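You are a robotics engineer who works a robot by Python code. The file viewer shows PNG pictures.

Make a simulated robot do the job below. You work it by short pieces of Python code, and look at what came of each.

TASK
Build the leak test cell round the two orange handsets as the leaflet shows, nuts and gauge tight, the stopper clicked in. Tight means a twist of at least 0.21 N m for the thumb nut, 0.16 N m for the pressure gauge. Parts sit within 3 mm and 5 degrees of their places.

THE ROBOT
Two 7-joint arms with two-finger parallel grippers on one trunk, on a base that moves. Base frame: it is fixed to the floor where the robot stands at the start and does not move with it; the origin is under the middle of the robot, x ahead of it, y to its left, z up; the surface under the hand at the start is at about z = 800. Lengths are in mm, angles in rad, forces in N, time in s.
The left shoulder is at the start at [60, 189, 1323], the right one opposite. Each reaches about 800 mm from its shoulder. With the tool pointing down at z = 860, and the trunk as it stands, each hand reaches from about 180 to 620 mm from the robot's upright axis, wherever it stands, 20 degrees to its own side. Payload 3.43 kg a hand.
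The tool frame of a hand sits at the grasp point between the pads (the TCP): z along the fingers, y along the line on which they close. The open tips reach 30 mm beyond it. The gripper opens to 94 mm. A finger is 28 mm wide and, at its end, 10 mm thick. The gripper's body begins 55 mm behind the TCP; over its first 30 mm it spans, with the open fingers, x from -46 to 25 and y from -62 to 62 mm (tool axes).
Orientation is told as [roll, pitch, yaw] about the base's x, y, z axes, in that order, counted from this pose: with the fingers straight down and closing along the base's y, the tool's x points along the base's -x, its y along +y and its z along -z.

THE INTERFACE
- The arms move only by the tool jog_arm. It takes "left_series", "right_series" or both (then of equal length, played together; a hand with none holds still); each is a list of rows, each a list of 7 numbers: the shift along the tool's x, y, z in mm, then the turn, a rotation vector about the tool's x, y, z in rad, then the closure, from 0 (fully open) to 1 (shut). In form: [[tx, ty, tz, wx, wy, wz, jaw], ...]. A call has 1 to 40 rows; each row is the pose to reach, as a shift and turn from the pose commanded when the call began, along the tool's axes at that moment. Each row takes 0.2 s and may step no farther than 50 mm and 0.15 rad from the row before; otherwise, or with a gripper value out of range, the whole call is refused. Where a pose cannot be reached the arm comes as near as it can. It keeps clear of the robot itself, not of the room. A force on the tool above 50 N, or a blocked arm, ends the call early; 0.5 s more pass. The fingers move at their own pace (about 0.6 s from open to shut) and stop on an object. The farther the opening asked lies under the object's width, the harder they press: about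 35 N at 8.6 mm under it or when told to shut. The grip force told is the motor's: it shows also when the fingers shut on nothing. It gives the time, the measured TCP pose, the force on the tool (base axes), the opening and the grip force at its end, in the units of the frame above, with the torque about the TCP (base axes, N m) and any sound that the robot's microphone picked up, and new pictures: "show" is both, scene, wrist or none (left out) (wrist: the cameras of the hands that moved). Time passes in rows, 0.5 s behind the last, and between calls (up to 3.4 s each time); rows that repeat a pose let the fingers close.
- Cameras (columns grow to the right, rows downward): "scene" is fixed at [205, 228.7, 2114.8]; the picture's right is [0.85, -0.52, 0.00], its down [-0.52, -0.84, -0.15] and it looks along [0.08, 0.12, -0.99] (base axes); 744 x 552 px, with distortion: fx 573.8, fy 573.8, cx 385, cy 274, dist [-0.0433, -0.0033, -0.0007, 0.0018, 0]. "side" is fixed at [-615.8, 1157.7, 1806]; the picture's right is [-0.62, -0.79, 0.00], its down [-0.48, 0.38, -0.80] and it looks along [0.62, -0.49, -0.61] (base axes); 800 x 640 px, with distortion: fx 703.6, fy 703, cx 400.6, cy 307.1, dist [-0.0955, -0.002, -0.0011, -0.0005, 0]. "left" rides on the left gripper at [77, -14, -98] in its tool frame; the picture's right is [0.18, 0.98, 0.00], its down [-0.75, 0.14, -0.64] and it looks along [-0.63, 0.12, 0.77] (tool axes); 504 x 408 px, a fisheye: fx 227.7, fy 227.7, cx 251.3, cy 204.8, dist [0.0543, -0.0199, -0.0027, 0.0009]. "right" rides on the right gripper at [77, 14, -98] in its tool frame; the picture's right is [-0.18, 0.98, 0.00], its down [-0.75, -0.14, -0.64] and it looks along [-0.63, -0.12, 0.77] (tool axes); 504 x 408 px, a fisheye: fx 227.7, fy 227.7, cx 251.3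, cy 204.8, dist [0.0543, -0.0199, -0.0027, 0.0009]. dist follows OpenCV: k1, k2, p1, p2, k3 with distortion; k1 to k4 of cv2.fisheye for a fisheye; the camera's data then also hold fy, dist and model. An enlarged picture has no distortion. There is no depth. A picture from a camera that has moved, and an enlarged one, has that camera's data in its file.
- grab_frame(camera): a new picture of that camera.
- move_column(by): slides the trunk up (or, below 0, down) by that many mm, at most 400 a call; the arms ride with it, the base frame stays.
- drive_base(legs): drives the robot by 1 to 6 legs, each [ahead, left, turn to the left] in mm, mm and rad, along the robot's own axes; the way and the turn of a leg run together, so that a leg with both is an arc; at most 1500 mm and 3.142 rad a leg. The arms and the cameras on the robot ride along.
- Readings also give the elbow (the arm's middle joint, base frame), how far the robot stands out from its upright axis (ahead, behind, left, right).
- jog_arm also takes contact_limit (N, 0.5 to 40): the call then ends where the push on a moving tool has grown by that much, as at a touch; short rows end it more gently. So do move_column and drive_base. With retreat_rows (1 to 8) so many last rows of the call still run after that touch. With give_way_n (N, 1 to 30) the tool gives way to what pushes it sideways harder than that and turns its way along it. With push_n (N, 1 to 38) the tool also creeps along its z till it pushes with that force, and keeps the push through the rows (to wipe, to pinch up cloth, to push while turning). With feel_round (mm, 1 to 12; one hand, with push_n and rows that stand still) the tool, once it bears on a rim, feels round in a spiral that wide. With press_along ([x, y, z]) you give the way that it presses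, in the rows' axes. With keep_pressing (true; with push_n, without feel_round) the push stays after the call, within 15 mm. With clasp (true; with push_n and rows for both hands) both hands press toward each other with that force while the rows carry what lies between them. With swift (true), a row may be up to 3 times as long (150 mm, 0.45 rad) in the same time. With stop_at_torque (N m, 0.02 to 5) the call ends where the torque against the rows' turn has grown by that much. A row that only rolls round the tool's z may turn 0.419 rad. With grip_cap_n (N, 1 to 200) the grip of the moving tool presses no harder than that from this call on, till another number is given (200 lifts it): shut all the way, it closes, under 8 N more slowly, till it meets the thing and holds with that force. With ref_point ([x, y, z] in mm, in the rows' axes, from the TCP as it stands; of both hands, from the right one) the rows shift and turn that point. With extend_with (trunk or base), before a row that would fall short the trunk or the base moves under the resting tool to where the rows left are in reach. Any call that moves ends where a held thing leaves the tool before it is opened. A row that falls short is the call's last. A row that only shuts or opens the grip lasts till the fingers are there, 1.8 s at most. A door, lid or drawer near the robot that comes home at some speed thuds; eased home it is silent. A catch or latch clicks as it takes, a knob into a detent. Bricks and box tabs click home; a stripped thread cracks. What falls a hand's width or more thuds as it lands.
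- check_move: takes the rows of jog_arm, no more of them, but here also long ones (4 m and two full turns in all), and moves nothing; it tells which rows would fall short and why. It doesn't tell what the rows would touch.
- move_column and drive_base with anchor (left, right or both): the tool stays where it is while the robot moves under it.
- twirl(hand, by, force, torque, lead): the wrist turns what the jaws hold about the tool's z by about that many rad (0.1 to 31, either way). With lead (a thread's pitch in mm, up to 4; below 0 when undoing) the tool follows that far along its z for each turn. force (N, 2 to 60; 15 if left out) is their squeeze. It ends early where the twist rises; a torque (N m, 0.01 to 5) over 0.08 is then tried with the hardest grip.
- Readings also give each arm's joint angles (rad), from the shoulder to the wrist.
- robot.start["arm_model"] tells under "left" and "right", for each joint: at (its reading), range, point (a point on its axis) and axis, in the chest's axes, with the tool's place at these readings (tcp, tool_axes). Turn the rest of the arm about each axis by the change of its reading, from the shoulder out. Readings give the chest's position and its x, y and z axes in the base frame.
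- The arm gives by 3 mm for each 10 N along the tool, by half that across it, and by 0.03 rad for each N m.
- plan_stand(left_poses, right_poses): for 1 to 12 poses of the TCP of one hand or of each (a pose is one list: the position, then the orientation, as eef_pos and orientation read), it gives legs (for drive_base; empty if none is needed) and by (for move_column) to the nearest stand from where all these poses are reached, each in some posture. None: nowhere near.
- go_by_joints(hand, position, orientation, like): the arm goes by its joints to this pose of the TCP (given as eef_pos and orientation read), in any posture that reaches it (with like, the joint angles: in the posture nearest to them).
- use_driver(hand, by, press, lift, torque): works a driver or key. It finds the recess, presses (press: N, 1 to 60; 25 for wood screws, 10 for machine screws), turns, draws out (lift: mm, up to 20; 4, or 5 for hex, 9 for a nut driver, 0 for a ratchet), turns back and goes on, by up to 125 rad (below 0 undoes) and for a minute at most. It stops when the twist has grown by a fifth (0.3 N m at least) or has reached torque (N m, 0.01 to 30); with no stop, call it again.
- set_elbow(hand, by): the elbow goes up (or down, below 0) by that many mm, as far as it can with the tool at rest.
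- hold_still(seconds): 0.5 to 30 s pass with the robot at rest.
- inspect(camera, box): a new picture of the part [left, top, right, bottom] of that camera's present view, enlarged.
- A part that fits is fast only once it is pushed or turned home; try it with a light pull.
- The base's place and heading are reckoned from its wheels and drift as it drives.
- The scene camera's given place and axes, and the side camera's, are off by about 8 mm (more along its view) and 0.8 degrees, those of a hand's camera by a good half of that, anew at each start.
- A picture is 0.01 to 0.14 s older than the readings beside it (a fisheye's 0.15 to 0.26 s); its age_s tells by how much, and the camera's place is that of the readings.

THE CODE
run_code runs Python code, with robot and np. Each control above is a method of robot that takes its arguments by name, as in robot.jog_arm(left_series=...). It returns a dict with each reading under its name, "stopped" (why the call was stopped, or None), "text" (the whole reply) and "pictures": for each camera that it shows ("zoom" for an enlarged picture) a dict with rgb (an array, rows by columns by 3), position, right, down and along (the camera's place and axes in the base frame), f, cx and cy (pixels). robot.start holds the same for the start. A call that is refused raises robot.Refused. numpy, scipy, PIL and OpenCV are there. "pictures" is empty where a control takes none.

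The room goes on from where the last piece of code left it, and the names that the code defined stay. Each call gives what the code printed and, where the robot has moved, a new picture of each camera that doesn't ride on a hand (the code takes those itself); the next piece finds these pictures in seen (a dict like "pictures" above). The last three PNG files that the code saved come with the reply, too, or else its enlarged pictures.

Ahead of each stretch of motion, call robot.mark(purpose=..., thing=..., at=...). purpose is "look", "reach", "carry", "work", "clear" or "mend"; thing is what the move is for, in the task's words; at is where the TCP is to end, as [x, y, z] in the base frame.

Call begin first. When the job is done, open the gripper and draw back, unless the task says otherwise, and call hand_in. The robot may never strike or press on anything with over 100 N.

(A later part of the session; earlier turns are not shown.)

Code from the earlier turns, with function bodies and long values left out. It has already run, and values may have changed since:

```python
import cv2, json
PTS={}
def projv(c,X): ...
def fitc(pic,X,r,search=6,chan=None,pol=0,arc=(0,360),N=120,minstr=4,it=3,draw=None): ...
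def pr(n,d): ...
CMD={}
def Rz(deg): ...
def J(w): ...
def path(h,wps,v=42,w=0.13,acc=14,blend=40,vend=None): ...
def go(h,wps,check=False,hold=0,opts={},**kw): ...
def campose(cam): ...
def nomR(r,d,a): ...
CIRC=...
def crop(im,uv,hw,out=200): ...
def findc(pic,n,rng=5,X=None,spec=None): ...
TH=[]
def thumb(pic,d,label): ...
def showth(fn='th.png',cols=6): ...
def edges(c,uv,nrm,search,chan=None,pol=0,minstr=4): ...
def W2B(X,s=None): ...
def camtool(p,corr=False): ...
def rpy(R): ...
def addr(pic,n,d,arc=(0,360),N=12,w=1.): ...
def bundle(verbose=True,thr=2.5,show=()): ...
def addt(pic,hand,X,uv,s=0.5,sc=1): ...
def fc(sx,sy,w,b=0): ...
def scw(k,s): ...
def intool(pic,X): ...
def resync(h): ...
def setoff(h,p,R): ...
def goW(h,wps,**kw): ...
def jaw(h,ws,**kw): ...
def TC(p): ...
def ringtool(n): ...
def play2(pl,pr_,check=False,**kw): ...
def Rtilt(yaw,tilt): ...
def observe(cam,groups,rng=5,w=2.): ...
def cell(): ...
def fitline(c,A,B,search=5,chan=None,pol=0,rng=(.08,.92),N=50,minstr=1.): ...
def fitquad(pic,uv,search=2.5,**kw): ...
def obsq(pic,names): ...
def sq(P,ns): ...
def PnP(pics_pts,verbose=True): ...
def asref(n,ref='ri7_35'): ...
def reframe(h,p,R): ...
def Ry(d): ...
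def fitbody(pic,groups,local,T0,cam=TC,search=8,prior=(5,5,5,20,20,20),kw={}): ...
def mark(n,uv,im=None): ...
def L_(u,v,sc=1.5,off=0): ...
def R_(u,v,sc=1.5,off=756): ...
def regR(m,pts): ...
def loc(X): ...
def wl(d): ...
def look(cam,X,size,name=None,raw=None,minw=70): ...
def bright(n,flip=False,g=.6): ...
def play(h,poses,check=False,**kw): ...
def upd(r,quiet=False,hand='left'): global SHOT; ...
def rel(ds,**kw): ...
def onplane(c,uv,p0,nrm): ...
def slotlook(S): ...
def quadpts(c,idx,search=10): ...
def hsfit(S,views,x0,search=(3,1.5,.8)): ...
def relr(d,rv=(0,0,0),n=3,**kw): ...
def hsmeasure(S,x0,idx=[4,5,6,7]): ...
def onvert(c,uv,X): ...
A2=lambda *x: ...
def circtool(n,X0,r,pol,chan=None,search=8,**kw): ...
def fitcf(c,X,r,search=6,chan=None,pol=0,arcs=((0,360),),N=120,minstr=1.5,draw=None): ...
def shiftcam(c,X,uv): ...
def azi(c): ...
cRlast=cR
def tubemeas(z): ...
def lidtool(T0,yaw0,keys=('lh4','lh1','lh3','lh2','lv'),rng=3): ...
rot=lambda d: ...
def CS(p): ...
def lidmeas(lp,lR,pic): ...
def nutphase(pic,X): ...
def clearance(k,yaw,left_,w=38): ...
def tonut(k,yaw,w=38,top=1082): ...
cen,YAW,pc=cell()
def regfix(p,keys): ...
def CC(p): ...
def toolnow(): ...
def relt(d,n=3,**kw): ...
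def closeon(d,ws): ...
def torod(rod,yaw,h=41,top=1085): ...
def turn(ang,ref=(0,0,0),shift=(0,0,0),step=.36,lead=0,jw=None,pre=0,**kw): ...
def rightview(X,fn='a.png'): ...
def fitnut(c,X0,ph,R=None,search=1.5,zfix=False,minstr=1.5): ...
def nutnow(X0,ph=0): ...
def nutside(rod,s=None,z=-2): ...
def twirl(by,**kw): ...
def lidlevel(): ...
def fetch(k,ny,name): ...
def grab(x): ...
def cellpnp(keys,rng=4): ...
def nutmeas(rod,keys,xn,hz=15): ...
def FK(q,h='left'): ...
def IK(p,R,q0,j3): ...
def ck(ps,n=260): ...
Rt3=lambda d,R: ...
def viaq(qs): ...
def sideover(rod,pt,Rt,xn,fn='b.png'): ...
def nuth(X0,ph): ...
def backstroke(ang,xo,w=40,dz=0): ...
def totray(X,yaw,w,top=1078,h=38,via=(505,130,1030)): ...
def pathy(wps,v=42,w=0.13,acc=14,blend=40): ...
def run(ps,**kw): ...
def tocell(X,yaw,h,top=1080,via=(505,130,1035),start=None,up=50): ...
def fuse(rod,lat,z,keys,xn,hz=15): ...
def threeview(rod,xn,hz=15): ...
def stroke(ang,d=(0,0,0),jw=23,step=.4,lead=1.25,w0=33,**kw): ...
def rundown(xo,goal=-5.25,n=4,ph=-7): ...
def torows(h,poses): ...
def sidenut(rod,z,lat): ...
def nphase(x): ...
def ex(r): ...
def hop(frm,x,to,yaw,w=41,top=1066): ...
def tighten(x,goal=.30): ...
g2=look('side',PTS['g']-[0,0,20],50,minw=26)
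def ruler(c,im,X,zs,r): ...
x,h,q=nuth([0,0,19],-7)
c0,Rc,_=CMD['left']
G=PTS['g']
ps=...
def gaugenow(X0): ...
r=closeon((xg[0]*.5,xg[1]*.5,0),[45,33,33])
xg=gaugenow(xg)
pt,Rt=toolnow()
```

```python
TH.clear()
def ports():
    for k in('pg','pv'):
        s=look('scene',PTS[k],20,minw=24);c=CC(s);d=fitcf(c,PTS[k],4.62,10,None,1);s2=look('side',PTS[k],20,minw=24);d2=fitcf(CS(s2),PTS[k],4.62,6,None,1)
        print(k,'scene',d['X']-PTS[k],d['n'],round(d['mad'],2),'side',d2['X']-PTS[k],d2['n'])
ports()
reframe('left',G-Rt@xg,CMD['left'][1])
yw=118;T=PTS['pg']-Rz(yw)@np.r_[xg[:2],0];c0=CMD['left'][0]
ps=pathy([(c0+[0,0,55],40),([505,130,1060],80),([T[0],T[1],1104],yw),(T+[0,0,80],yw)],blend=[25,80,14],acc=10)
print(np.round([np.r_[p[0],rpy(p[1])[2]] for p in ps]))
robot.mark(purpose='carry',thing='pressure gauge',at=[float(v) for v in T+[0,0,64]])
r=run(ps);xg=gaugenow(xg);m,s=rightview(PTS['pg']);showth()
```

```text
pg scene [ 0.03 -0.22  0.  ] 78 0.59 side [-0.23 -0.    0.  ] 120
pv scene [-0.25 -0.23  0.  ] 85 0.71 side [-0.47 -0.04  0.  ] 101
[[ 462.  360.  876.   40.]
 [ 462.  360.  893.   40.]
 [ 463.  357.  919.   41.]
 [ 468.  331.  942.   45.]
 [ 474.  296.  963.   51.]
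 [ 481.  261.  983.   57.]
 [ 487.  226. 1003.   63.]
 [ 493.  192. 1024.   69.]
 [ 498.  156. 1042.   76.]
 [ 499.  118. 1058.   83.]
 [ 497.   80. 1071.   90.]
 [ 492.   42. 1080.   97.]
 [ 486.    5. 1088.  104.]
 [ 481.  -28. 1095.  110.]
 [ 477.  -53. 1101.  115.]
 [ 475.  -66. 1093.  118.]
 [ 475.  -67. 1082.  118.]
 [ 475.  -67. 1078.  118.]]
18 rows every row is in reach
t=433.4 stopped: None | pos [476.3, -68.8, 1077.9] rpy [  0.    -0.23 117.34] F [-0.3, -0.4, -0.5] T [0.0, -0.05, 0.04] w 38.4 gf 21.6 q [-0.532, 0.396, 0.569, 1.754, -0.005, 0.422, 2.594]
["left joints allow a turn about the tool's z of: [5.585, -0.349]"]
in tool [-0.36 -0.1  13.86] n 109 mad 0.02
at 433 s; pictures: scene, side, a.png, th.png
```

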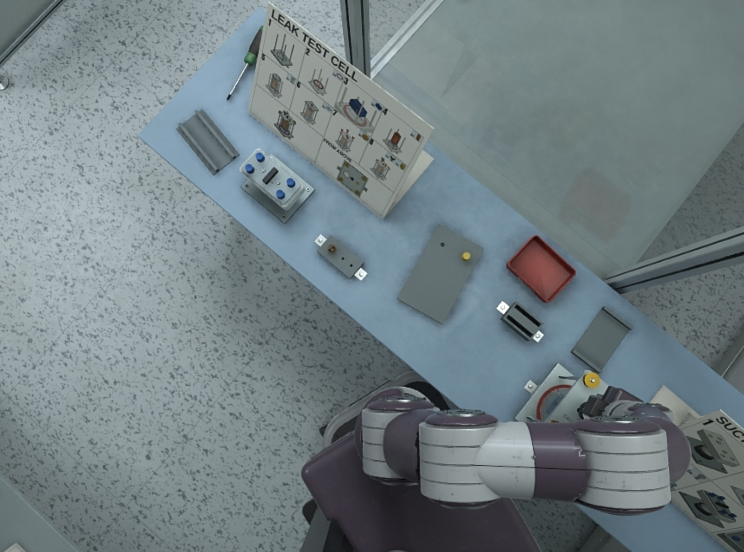

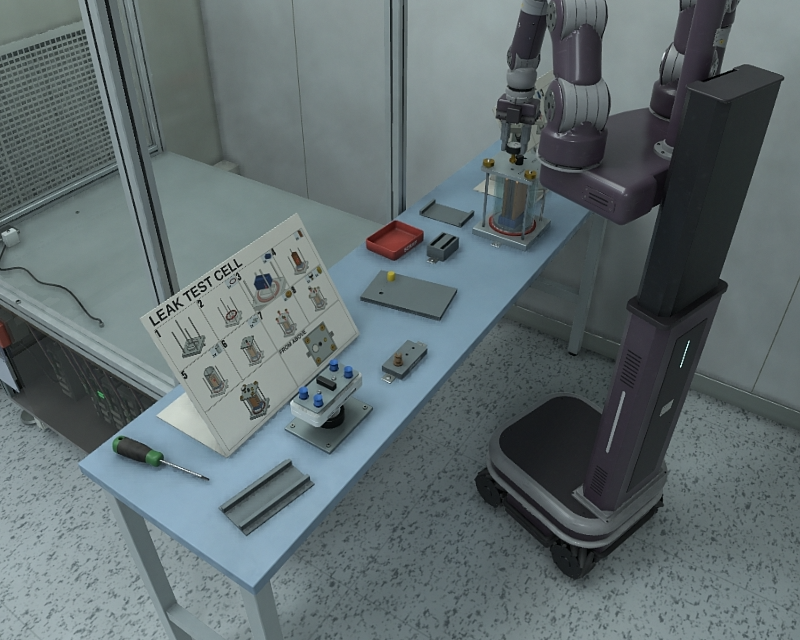

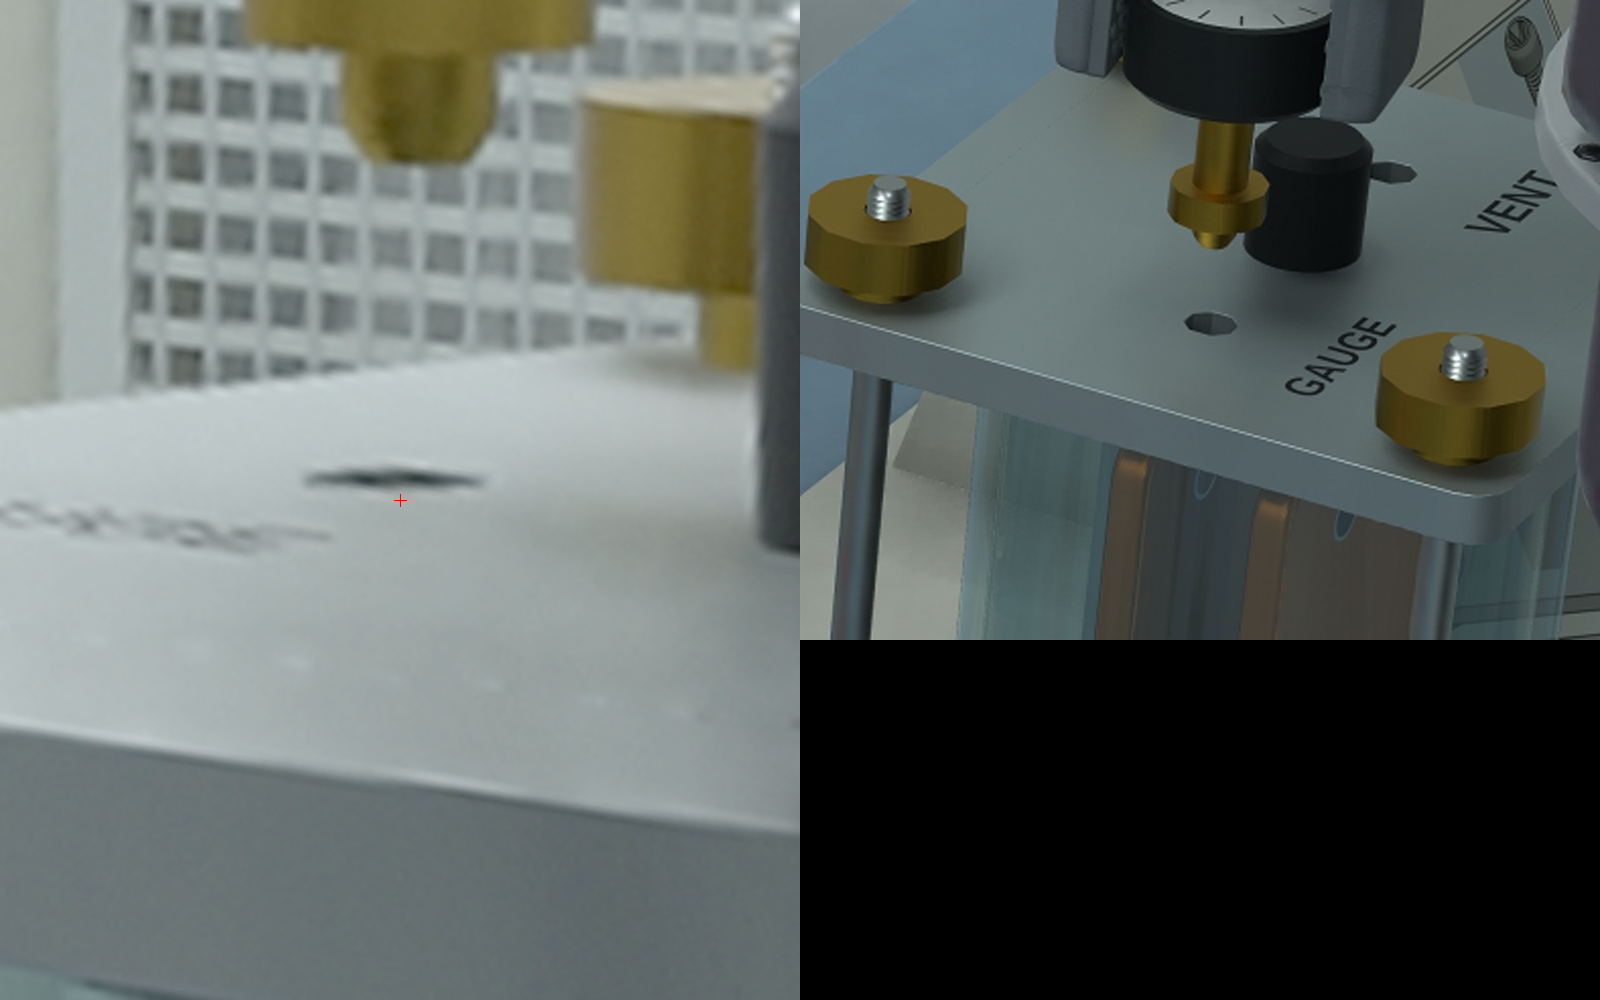

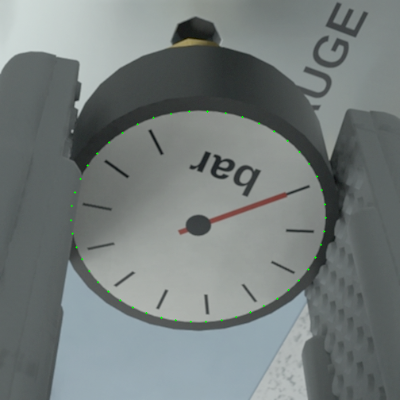

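```python
d=np.array([-.7,.75,-14.8])
r=rel([d*np.array([.7,.7,.35]),d*np.array([1,1,.78]),d]);m,s=rightview(PTS['pg']);w=np.cross(PTS['pg']-cRlast['position'],[0,0,1]);print((w/np.linalg.norm(w))@Ry(YAW))
```

```text
t=434.3 stopped: None | pos [473.9, -67.6, 1063.3] rpy [ -0.06  -0.23 117.34] F [0.3, -0.5, -1.3] T [0.0, -0.02, -0.02] w 38.4 gf 21.1 q [-0.531, 0.428, 0.588, 1.742, -0.005, 0.386, 2.592]
[ 0.68 -0.74  0.  ]
at 434 s; pictures: scene, side, a.png
```

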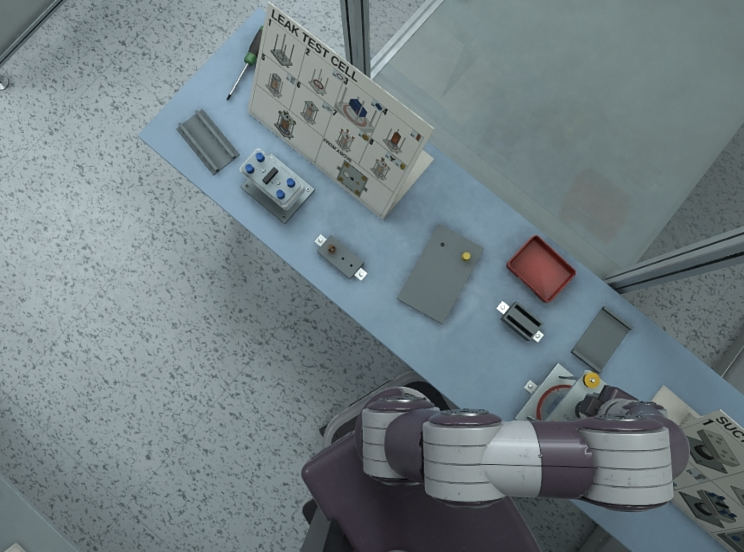

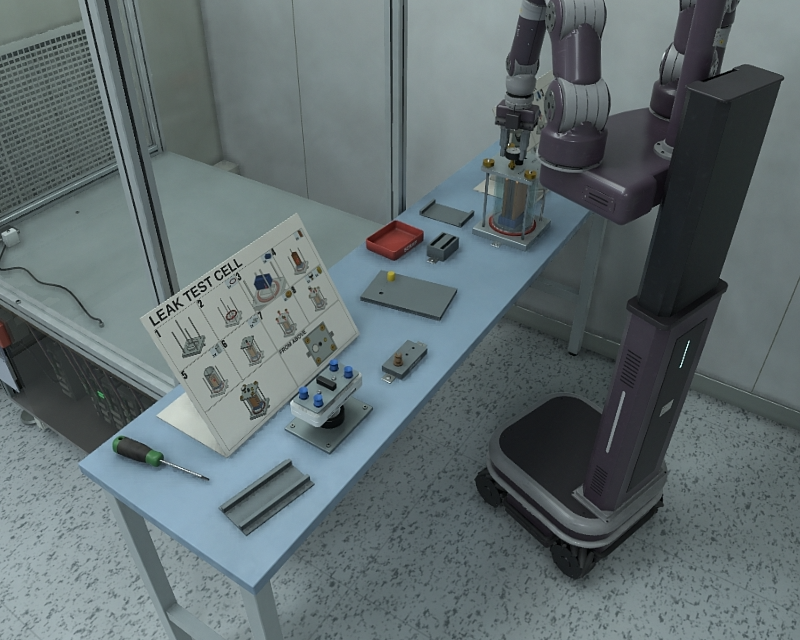

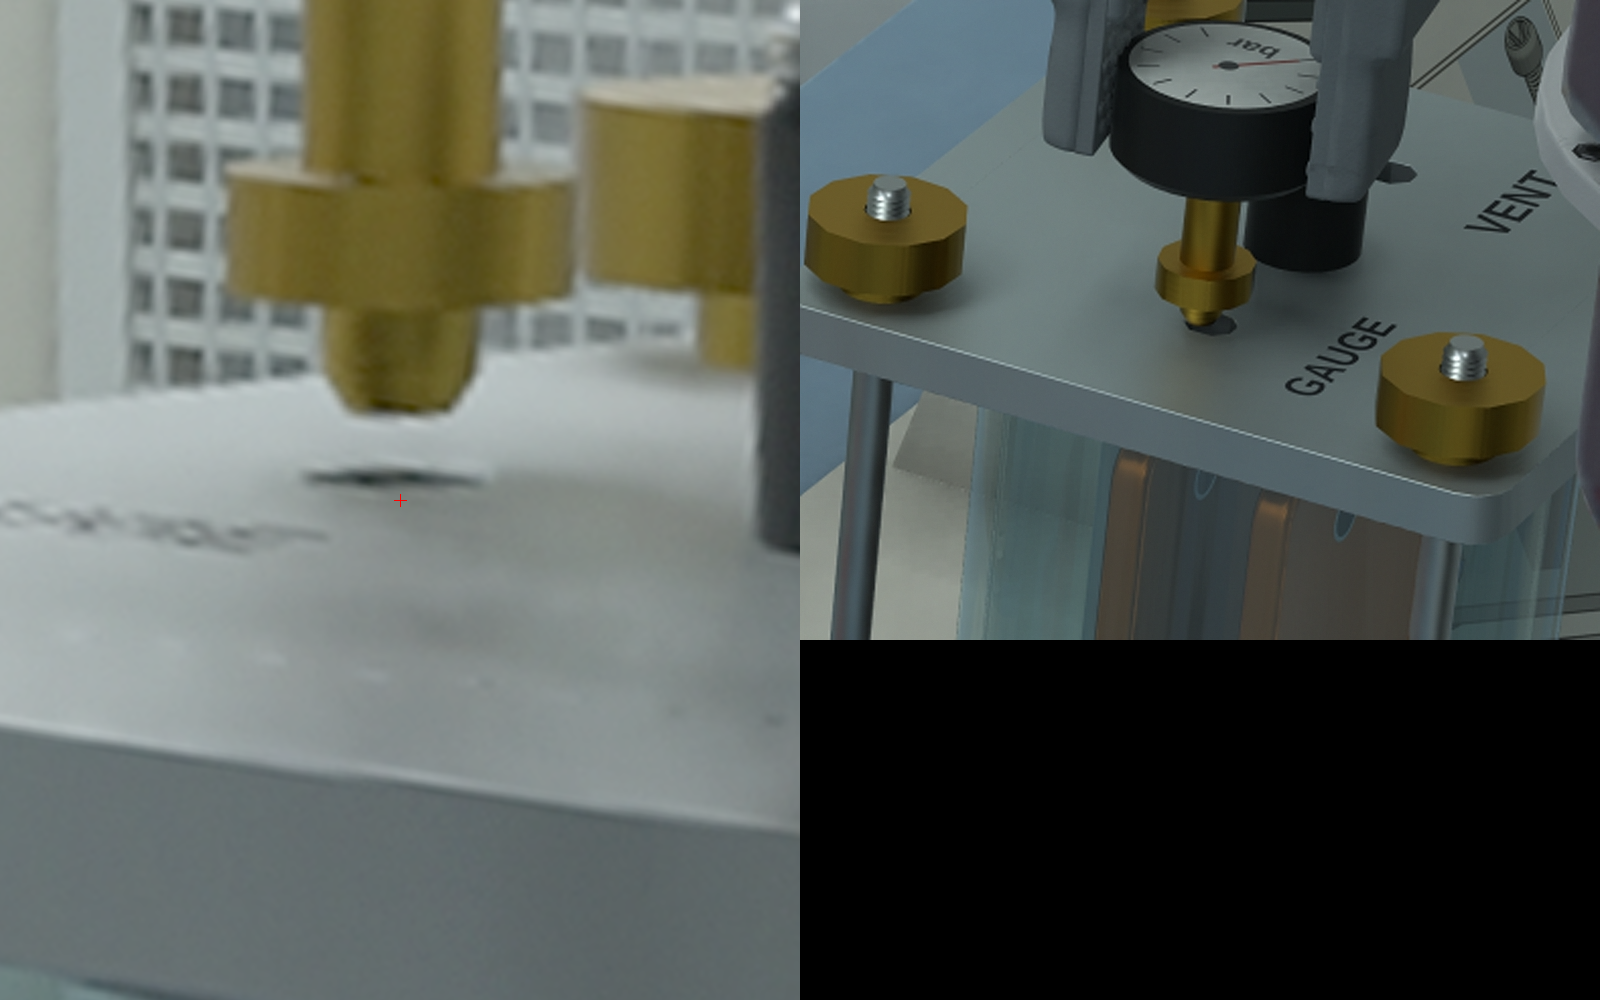

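```python
d=np.array([-.75,-.45,-2.2])
r=rel([d*np.array([1,1,.5]),d]);m,s=rightview(PTS['pg'])
```

```text
t=435.0 stopped: None | pos [475.6, -67.7, 1062.6] rpy [  0.    -0.17 117.34] F [-0.9, -1.4, 1.5] T [-0.14, 0.0, 0.01] w 38.4 gf 21.2 q [-0.531, 0.431, 0.59, 1.74, -0.002, 0.379, 2.587]
at 435 s; pictures: scene, side, a.png
```

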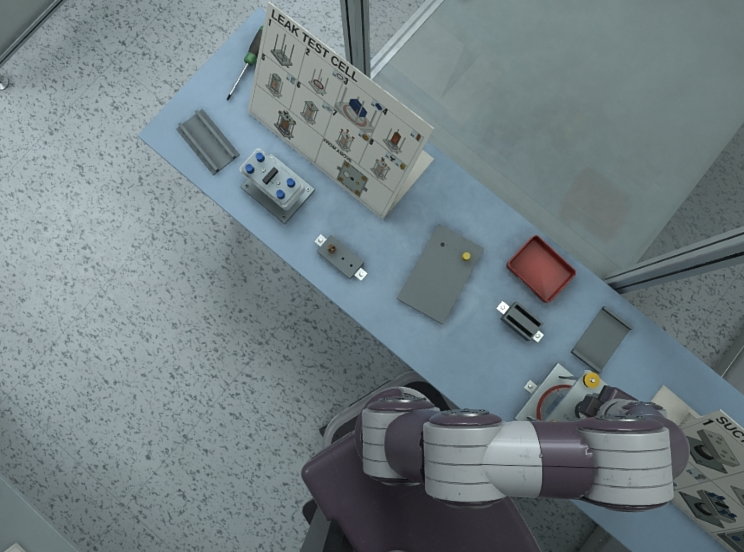

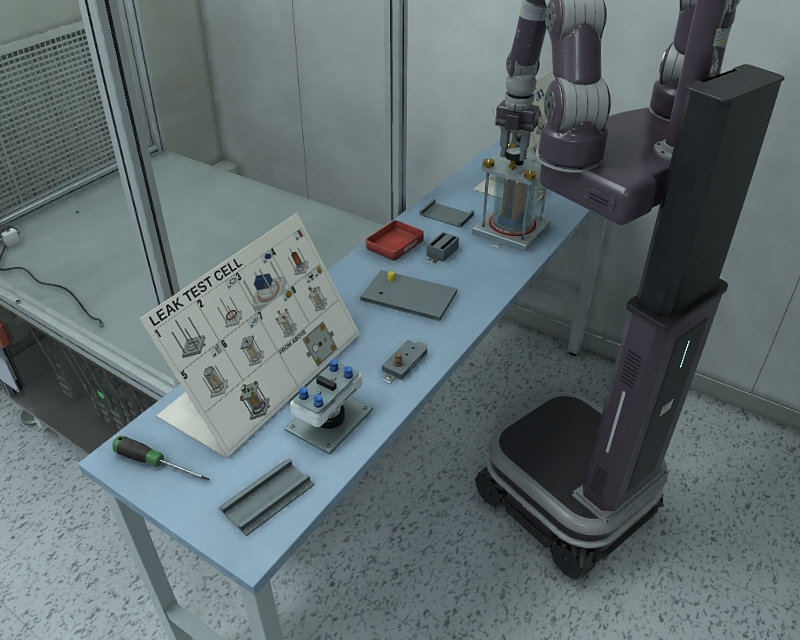

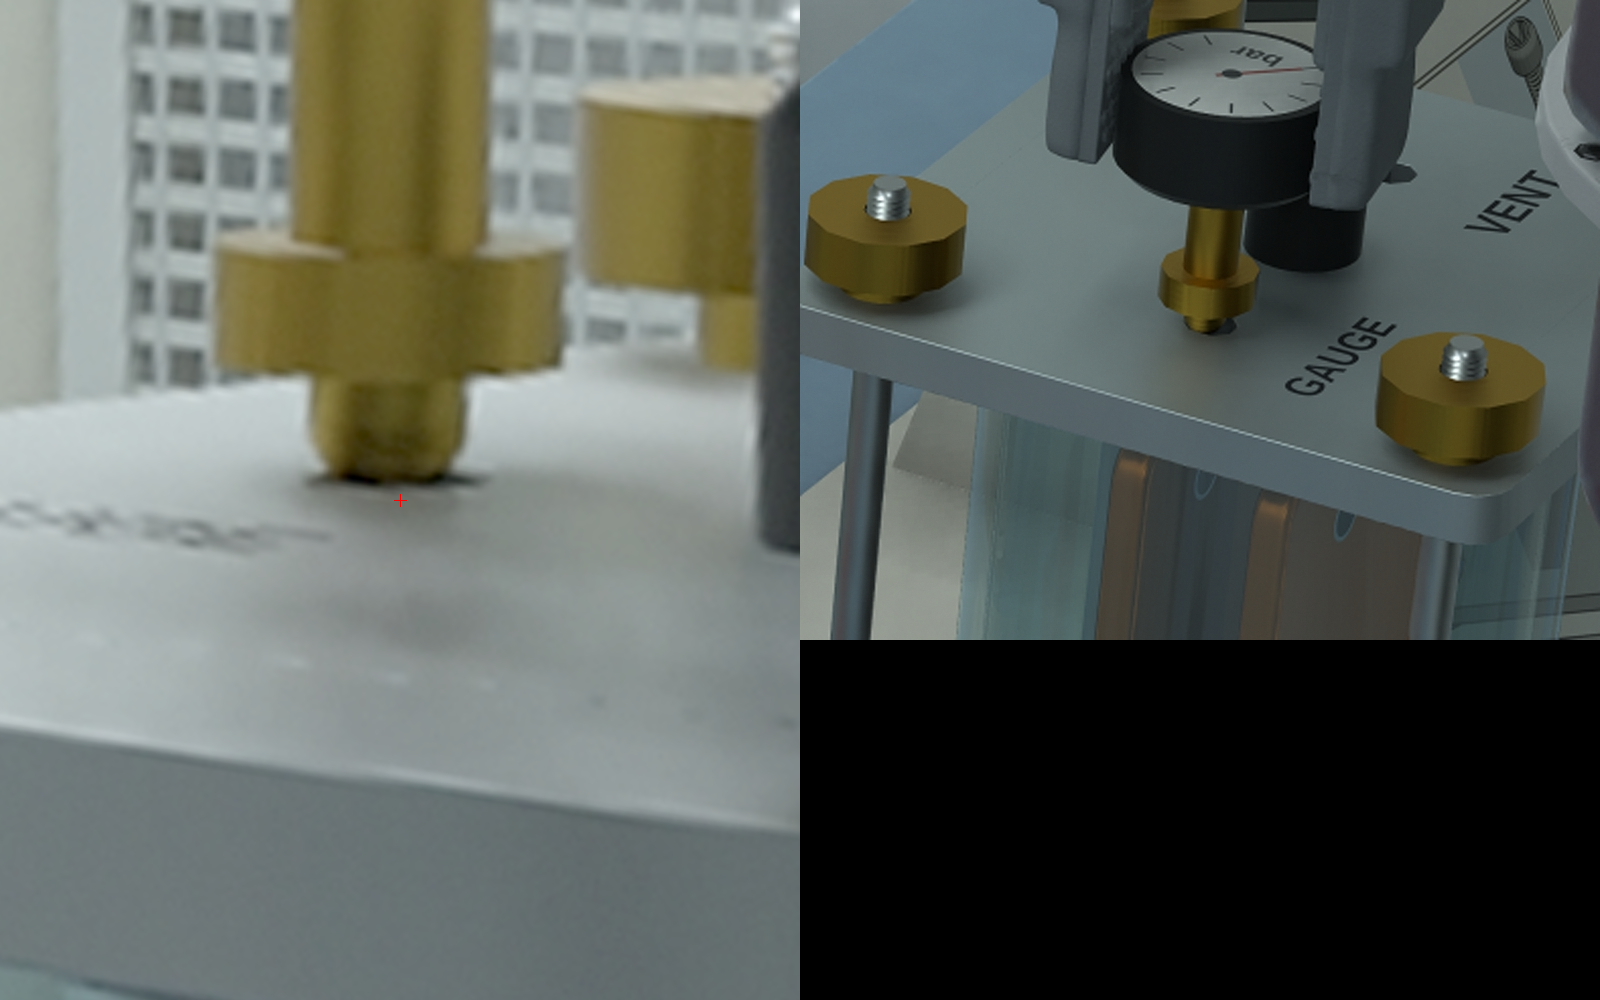

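```python
TH.clear()
robot.mark(purpose='work',thing='pressure gauge',at=[float(v) for v in PTS['pg']+[0,0,59.3]])
r=turn(5.236,ref=(xg[0],0,0),shift=(-.65,-.95,0),step=.3,pre=3,push_n=4,stop_at_torque=.12);ex(r)
xg2=gaugenow(xg);m,s=rightview(PTS['pg']);showth()
```

```text
t=439.8 stopped: None | pos [474.0, -68.7, 1060.4] rpy [  0.11  -0.06 177.62] F [-0.3, -2.9, 1.7] T [-0.03, 0.03, 0.03] w 38.4 gf 20.5 q [-0.531, 0.428, 0.611, 1.726, 0.009, 0.377, -2.655]
["left joints allow a turn about the tool's z of: [0.349, -5.585]"]
in tool [-0.33 -0.04 14.55] n 109 mad 0.01
at 440 s; pictures: scene, side, a.png, th.png
```

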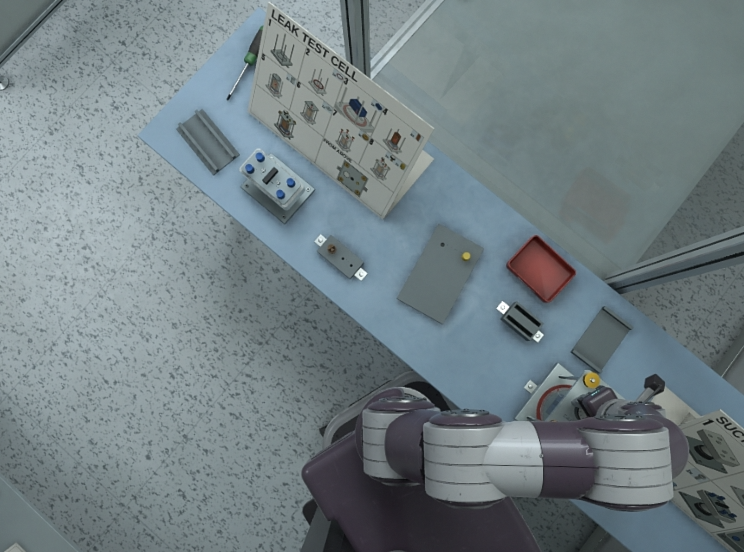

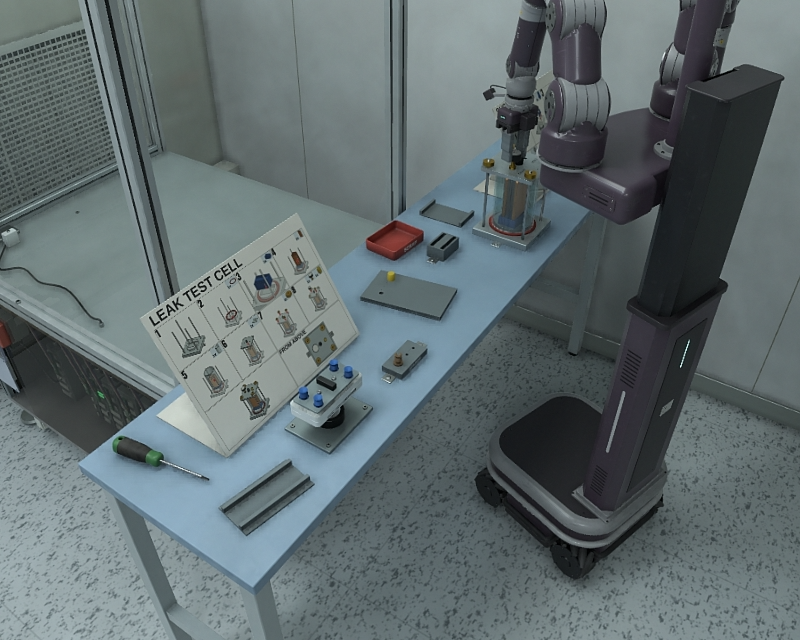

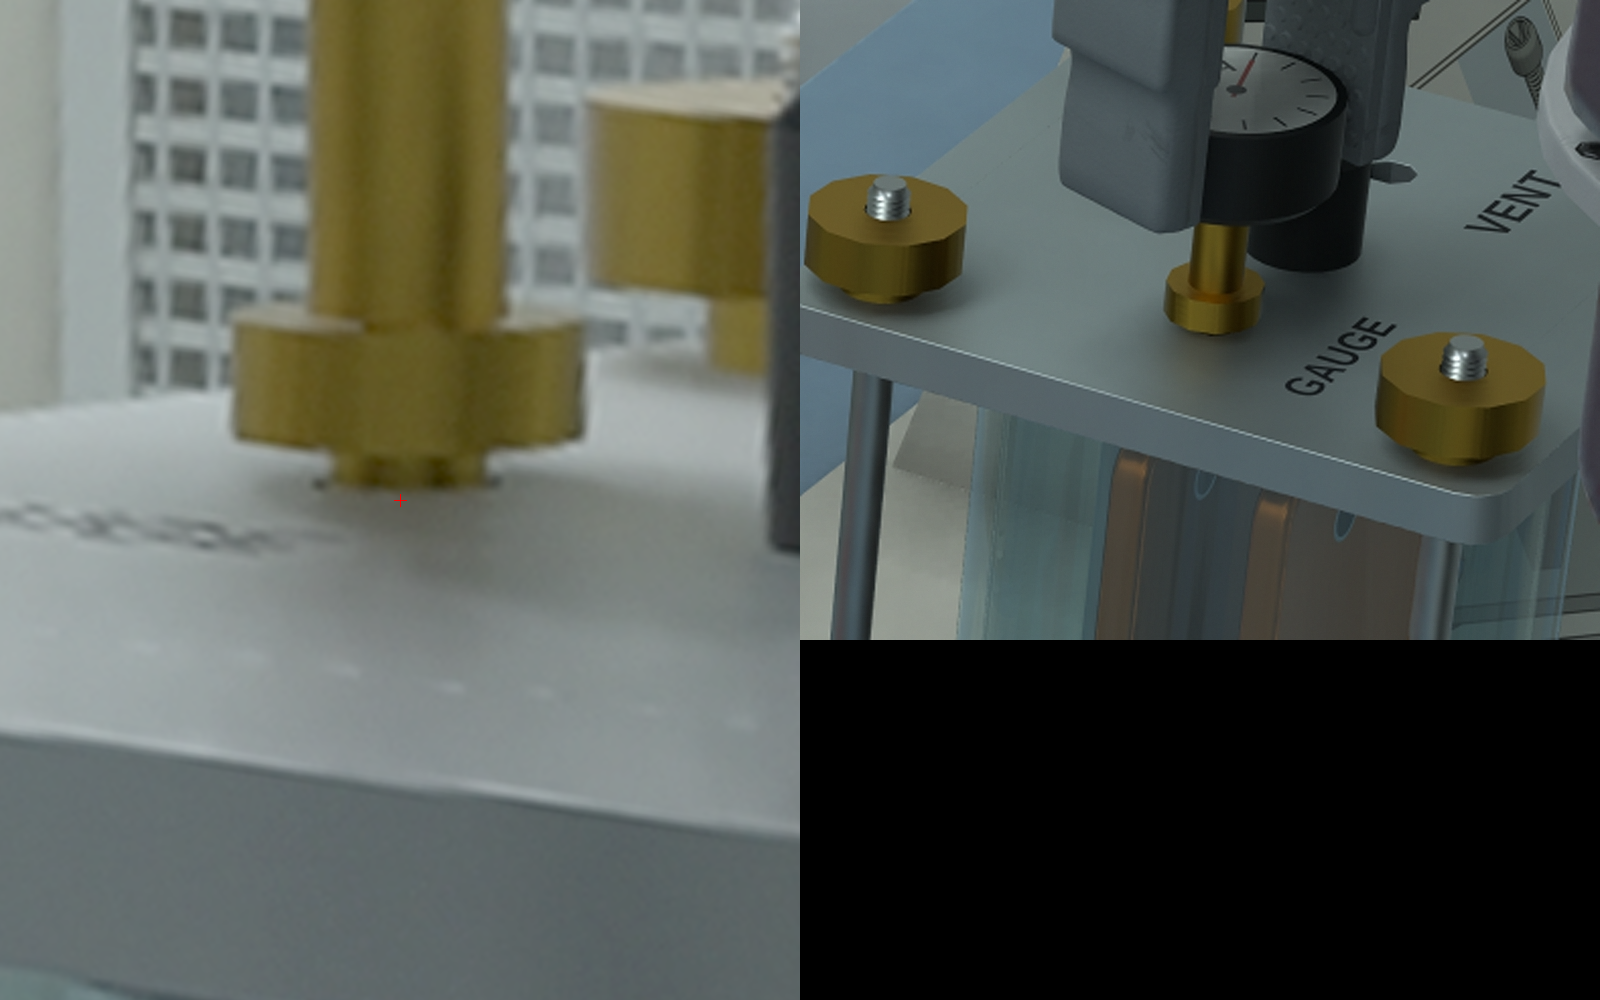

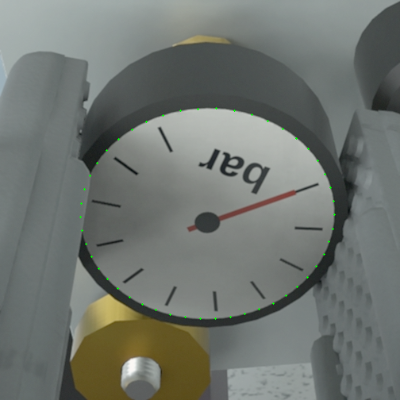

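```python
TH.clear()
def gheight():
    s=look('side',PTS['pg']+[0,0,46],46,minw=26);c=CS(s);best=None
    for z in (45.5,46.5,47.5):
        d=fitcf(c,PTS['pg']+[0,0,z],18,5,None,-1,minstr=4)
        if best is None or d['n']-50*d['mad']>best['n']-50*best['mad']: best=d
    h=onvert(c,best['uv'],PTS['pg']);print('dial above lid',h,best['n'],round(best['mad'],2));return h[2]
gheight()
backstroke(5.236,(xg[0],0),w=51,dz=-.3);x=gaugenow([0,0,14]);h0=gheight();assert np.hypot(*x[:2])<2.5
r=stroke(5.236,(.55*x[0],.55*x[1],0),jw=33,w0=44,lead=1.1,stop_at_torque=.14);x=gaugenow([0,0,14]);h1=gheight()
m,s=rightview(PTS['pg']);showth()
c=CS(g2);d=fitcf(c,PTS['g'],18,5,None,-1,minstr=4);print('dial above tray was',onvert(c,d['uv'],PTS['g'])+[0,0,PTS['g'][2]-810.2])
```

```text
dial above lid [-0.15 -0.13 46.58] 67 0.11
t=443.8 stopped: None | pos [473.1, -67.1, 1059.5] rpy [ -0.06  -0.34 117.69] F [-0.2, -0.1, -0.4] T [0.0, 0.0, -0.01] w 50.4 gf 0.1 q [-0.534, 0.433, 0.604, 1.73, -0.003, 0.375, 2.599]
in tool [ 0.6  -0.55 14.21] n 120 mad 0.01
dial above lid [-0.16 -0.15 46.59] 120 0.11
t=448.1 stopped: None | pos [473.4, -68.6, 1056.8] rpy [  0.06  -0.29 177.56] F [-1.5, -1.1, 0.3] T [-0.05, -0.03, 0.04] w 38.7 gf 22.3 q [-0.531, 0.431, 0.616, 1.719, 0.009, 0.377, -2.655]
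in tool [ 0.29 -0.04 13.5 ] n 110 mad 0.01
dial above lid [-0.13 -0.11 45.78] 67 0.11
dial above tray was [ 0.18  0.24 44.93]
at 448 s; pictures: scene, side, a.png, th.png
```

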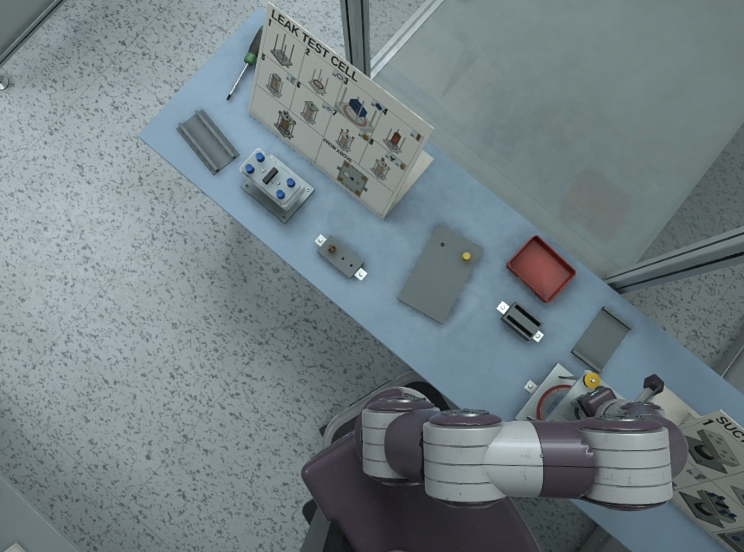

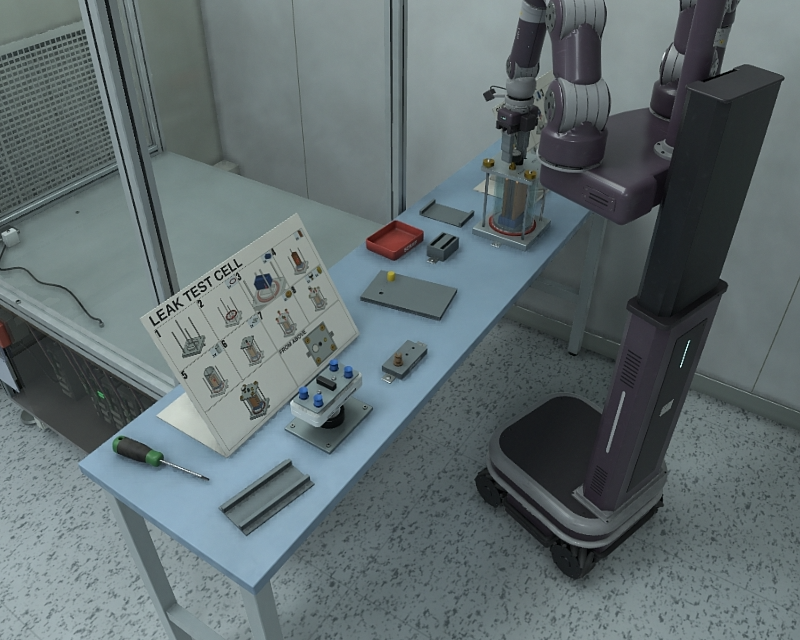

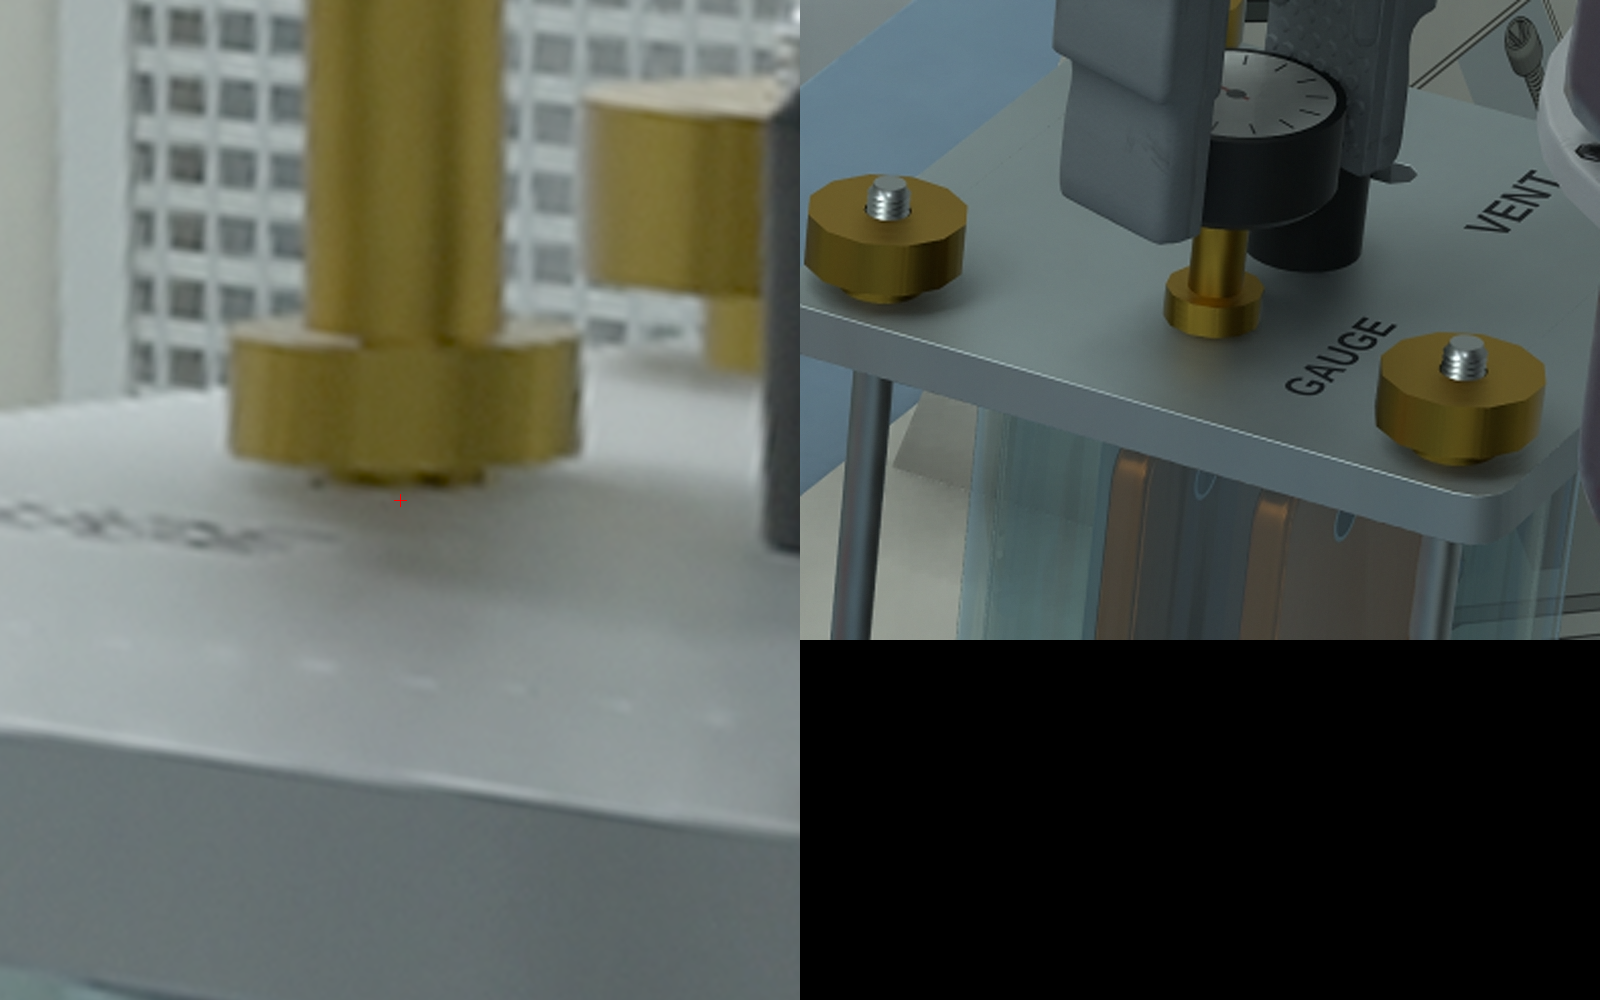

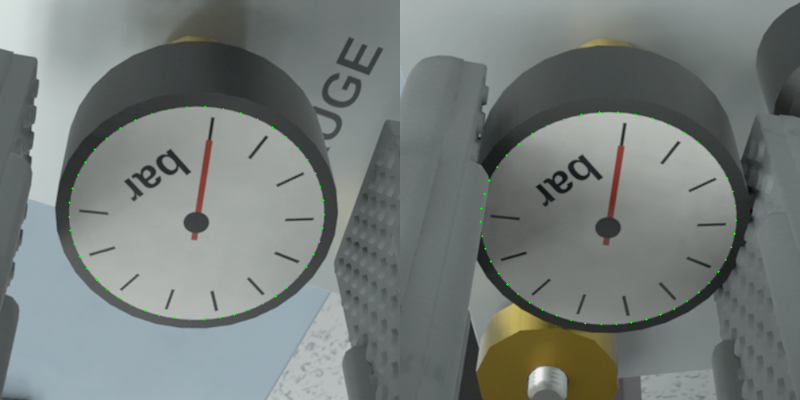

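```python
TH.clear()
backstroke(5.236,(0,0),w=51);x=gaugenow([0,0,14]);assert np.hypot(*x[:2])<2.5
r=stroke(5.236,(.55*x[0],.55*x[1],0),jw=33,w0=44,lead=1.0,step=.33,stop_at_torque=.12);ex(r);x=gaugenow([0,0,14]);h1=gheight()
m,s=rightview(PTS['pg'])
```

```text
t=451.9 stopped: None | pos [474.3, -68.7, 1056.6] rpy [  0.17  -0.17 117.8 ] F [0.0, 0.2, -0.2] T [0.0, -0.02, 0.0] w 50.6 gf 0.0 q [-0.534, 0.438, 0.611, 1.723, 0.003, 0.372, 2.592]
in tool [ 0.23  0.34 13.68] n 120 mad 0.02
t=456.4 stopped: None | pos [473.8, -68.3, 1056.2] rpy [  0.23   0.06 177.5 ] F [-1.2, -1.8, 1.9] T [-0.02, -0.05, 0.02] w 38.9 gf 20.9 q [-0.531, 0.431, 0.62, 1.719, 0.009, 0.368, -2.656]
["left joints allow a turn about the tool's z of: [0.349, -5.585]"]
in tool [ 0.47 -0.05 13.2 ] n 110 mad 0.01
dial above lid [-0.12 -0.1  44.93] 67 0.13
at 456 s; pictures: scene, side, a.png
```

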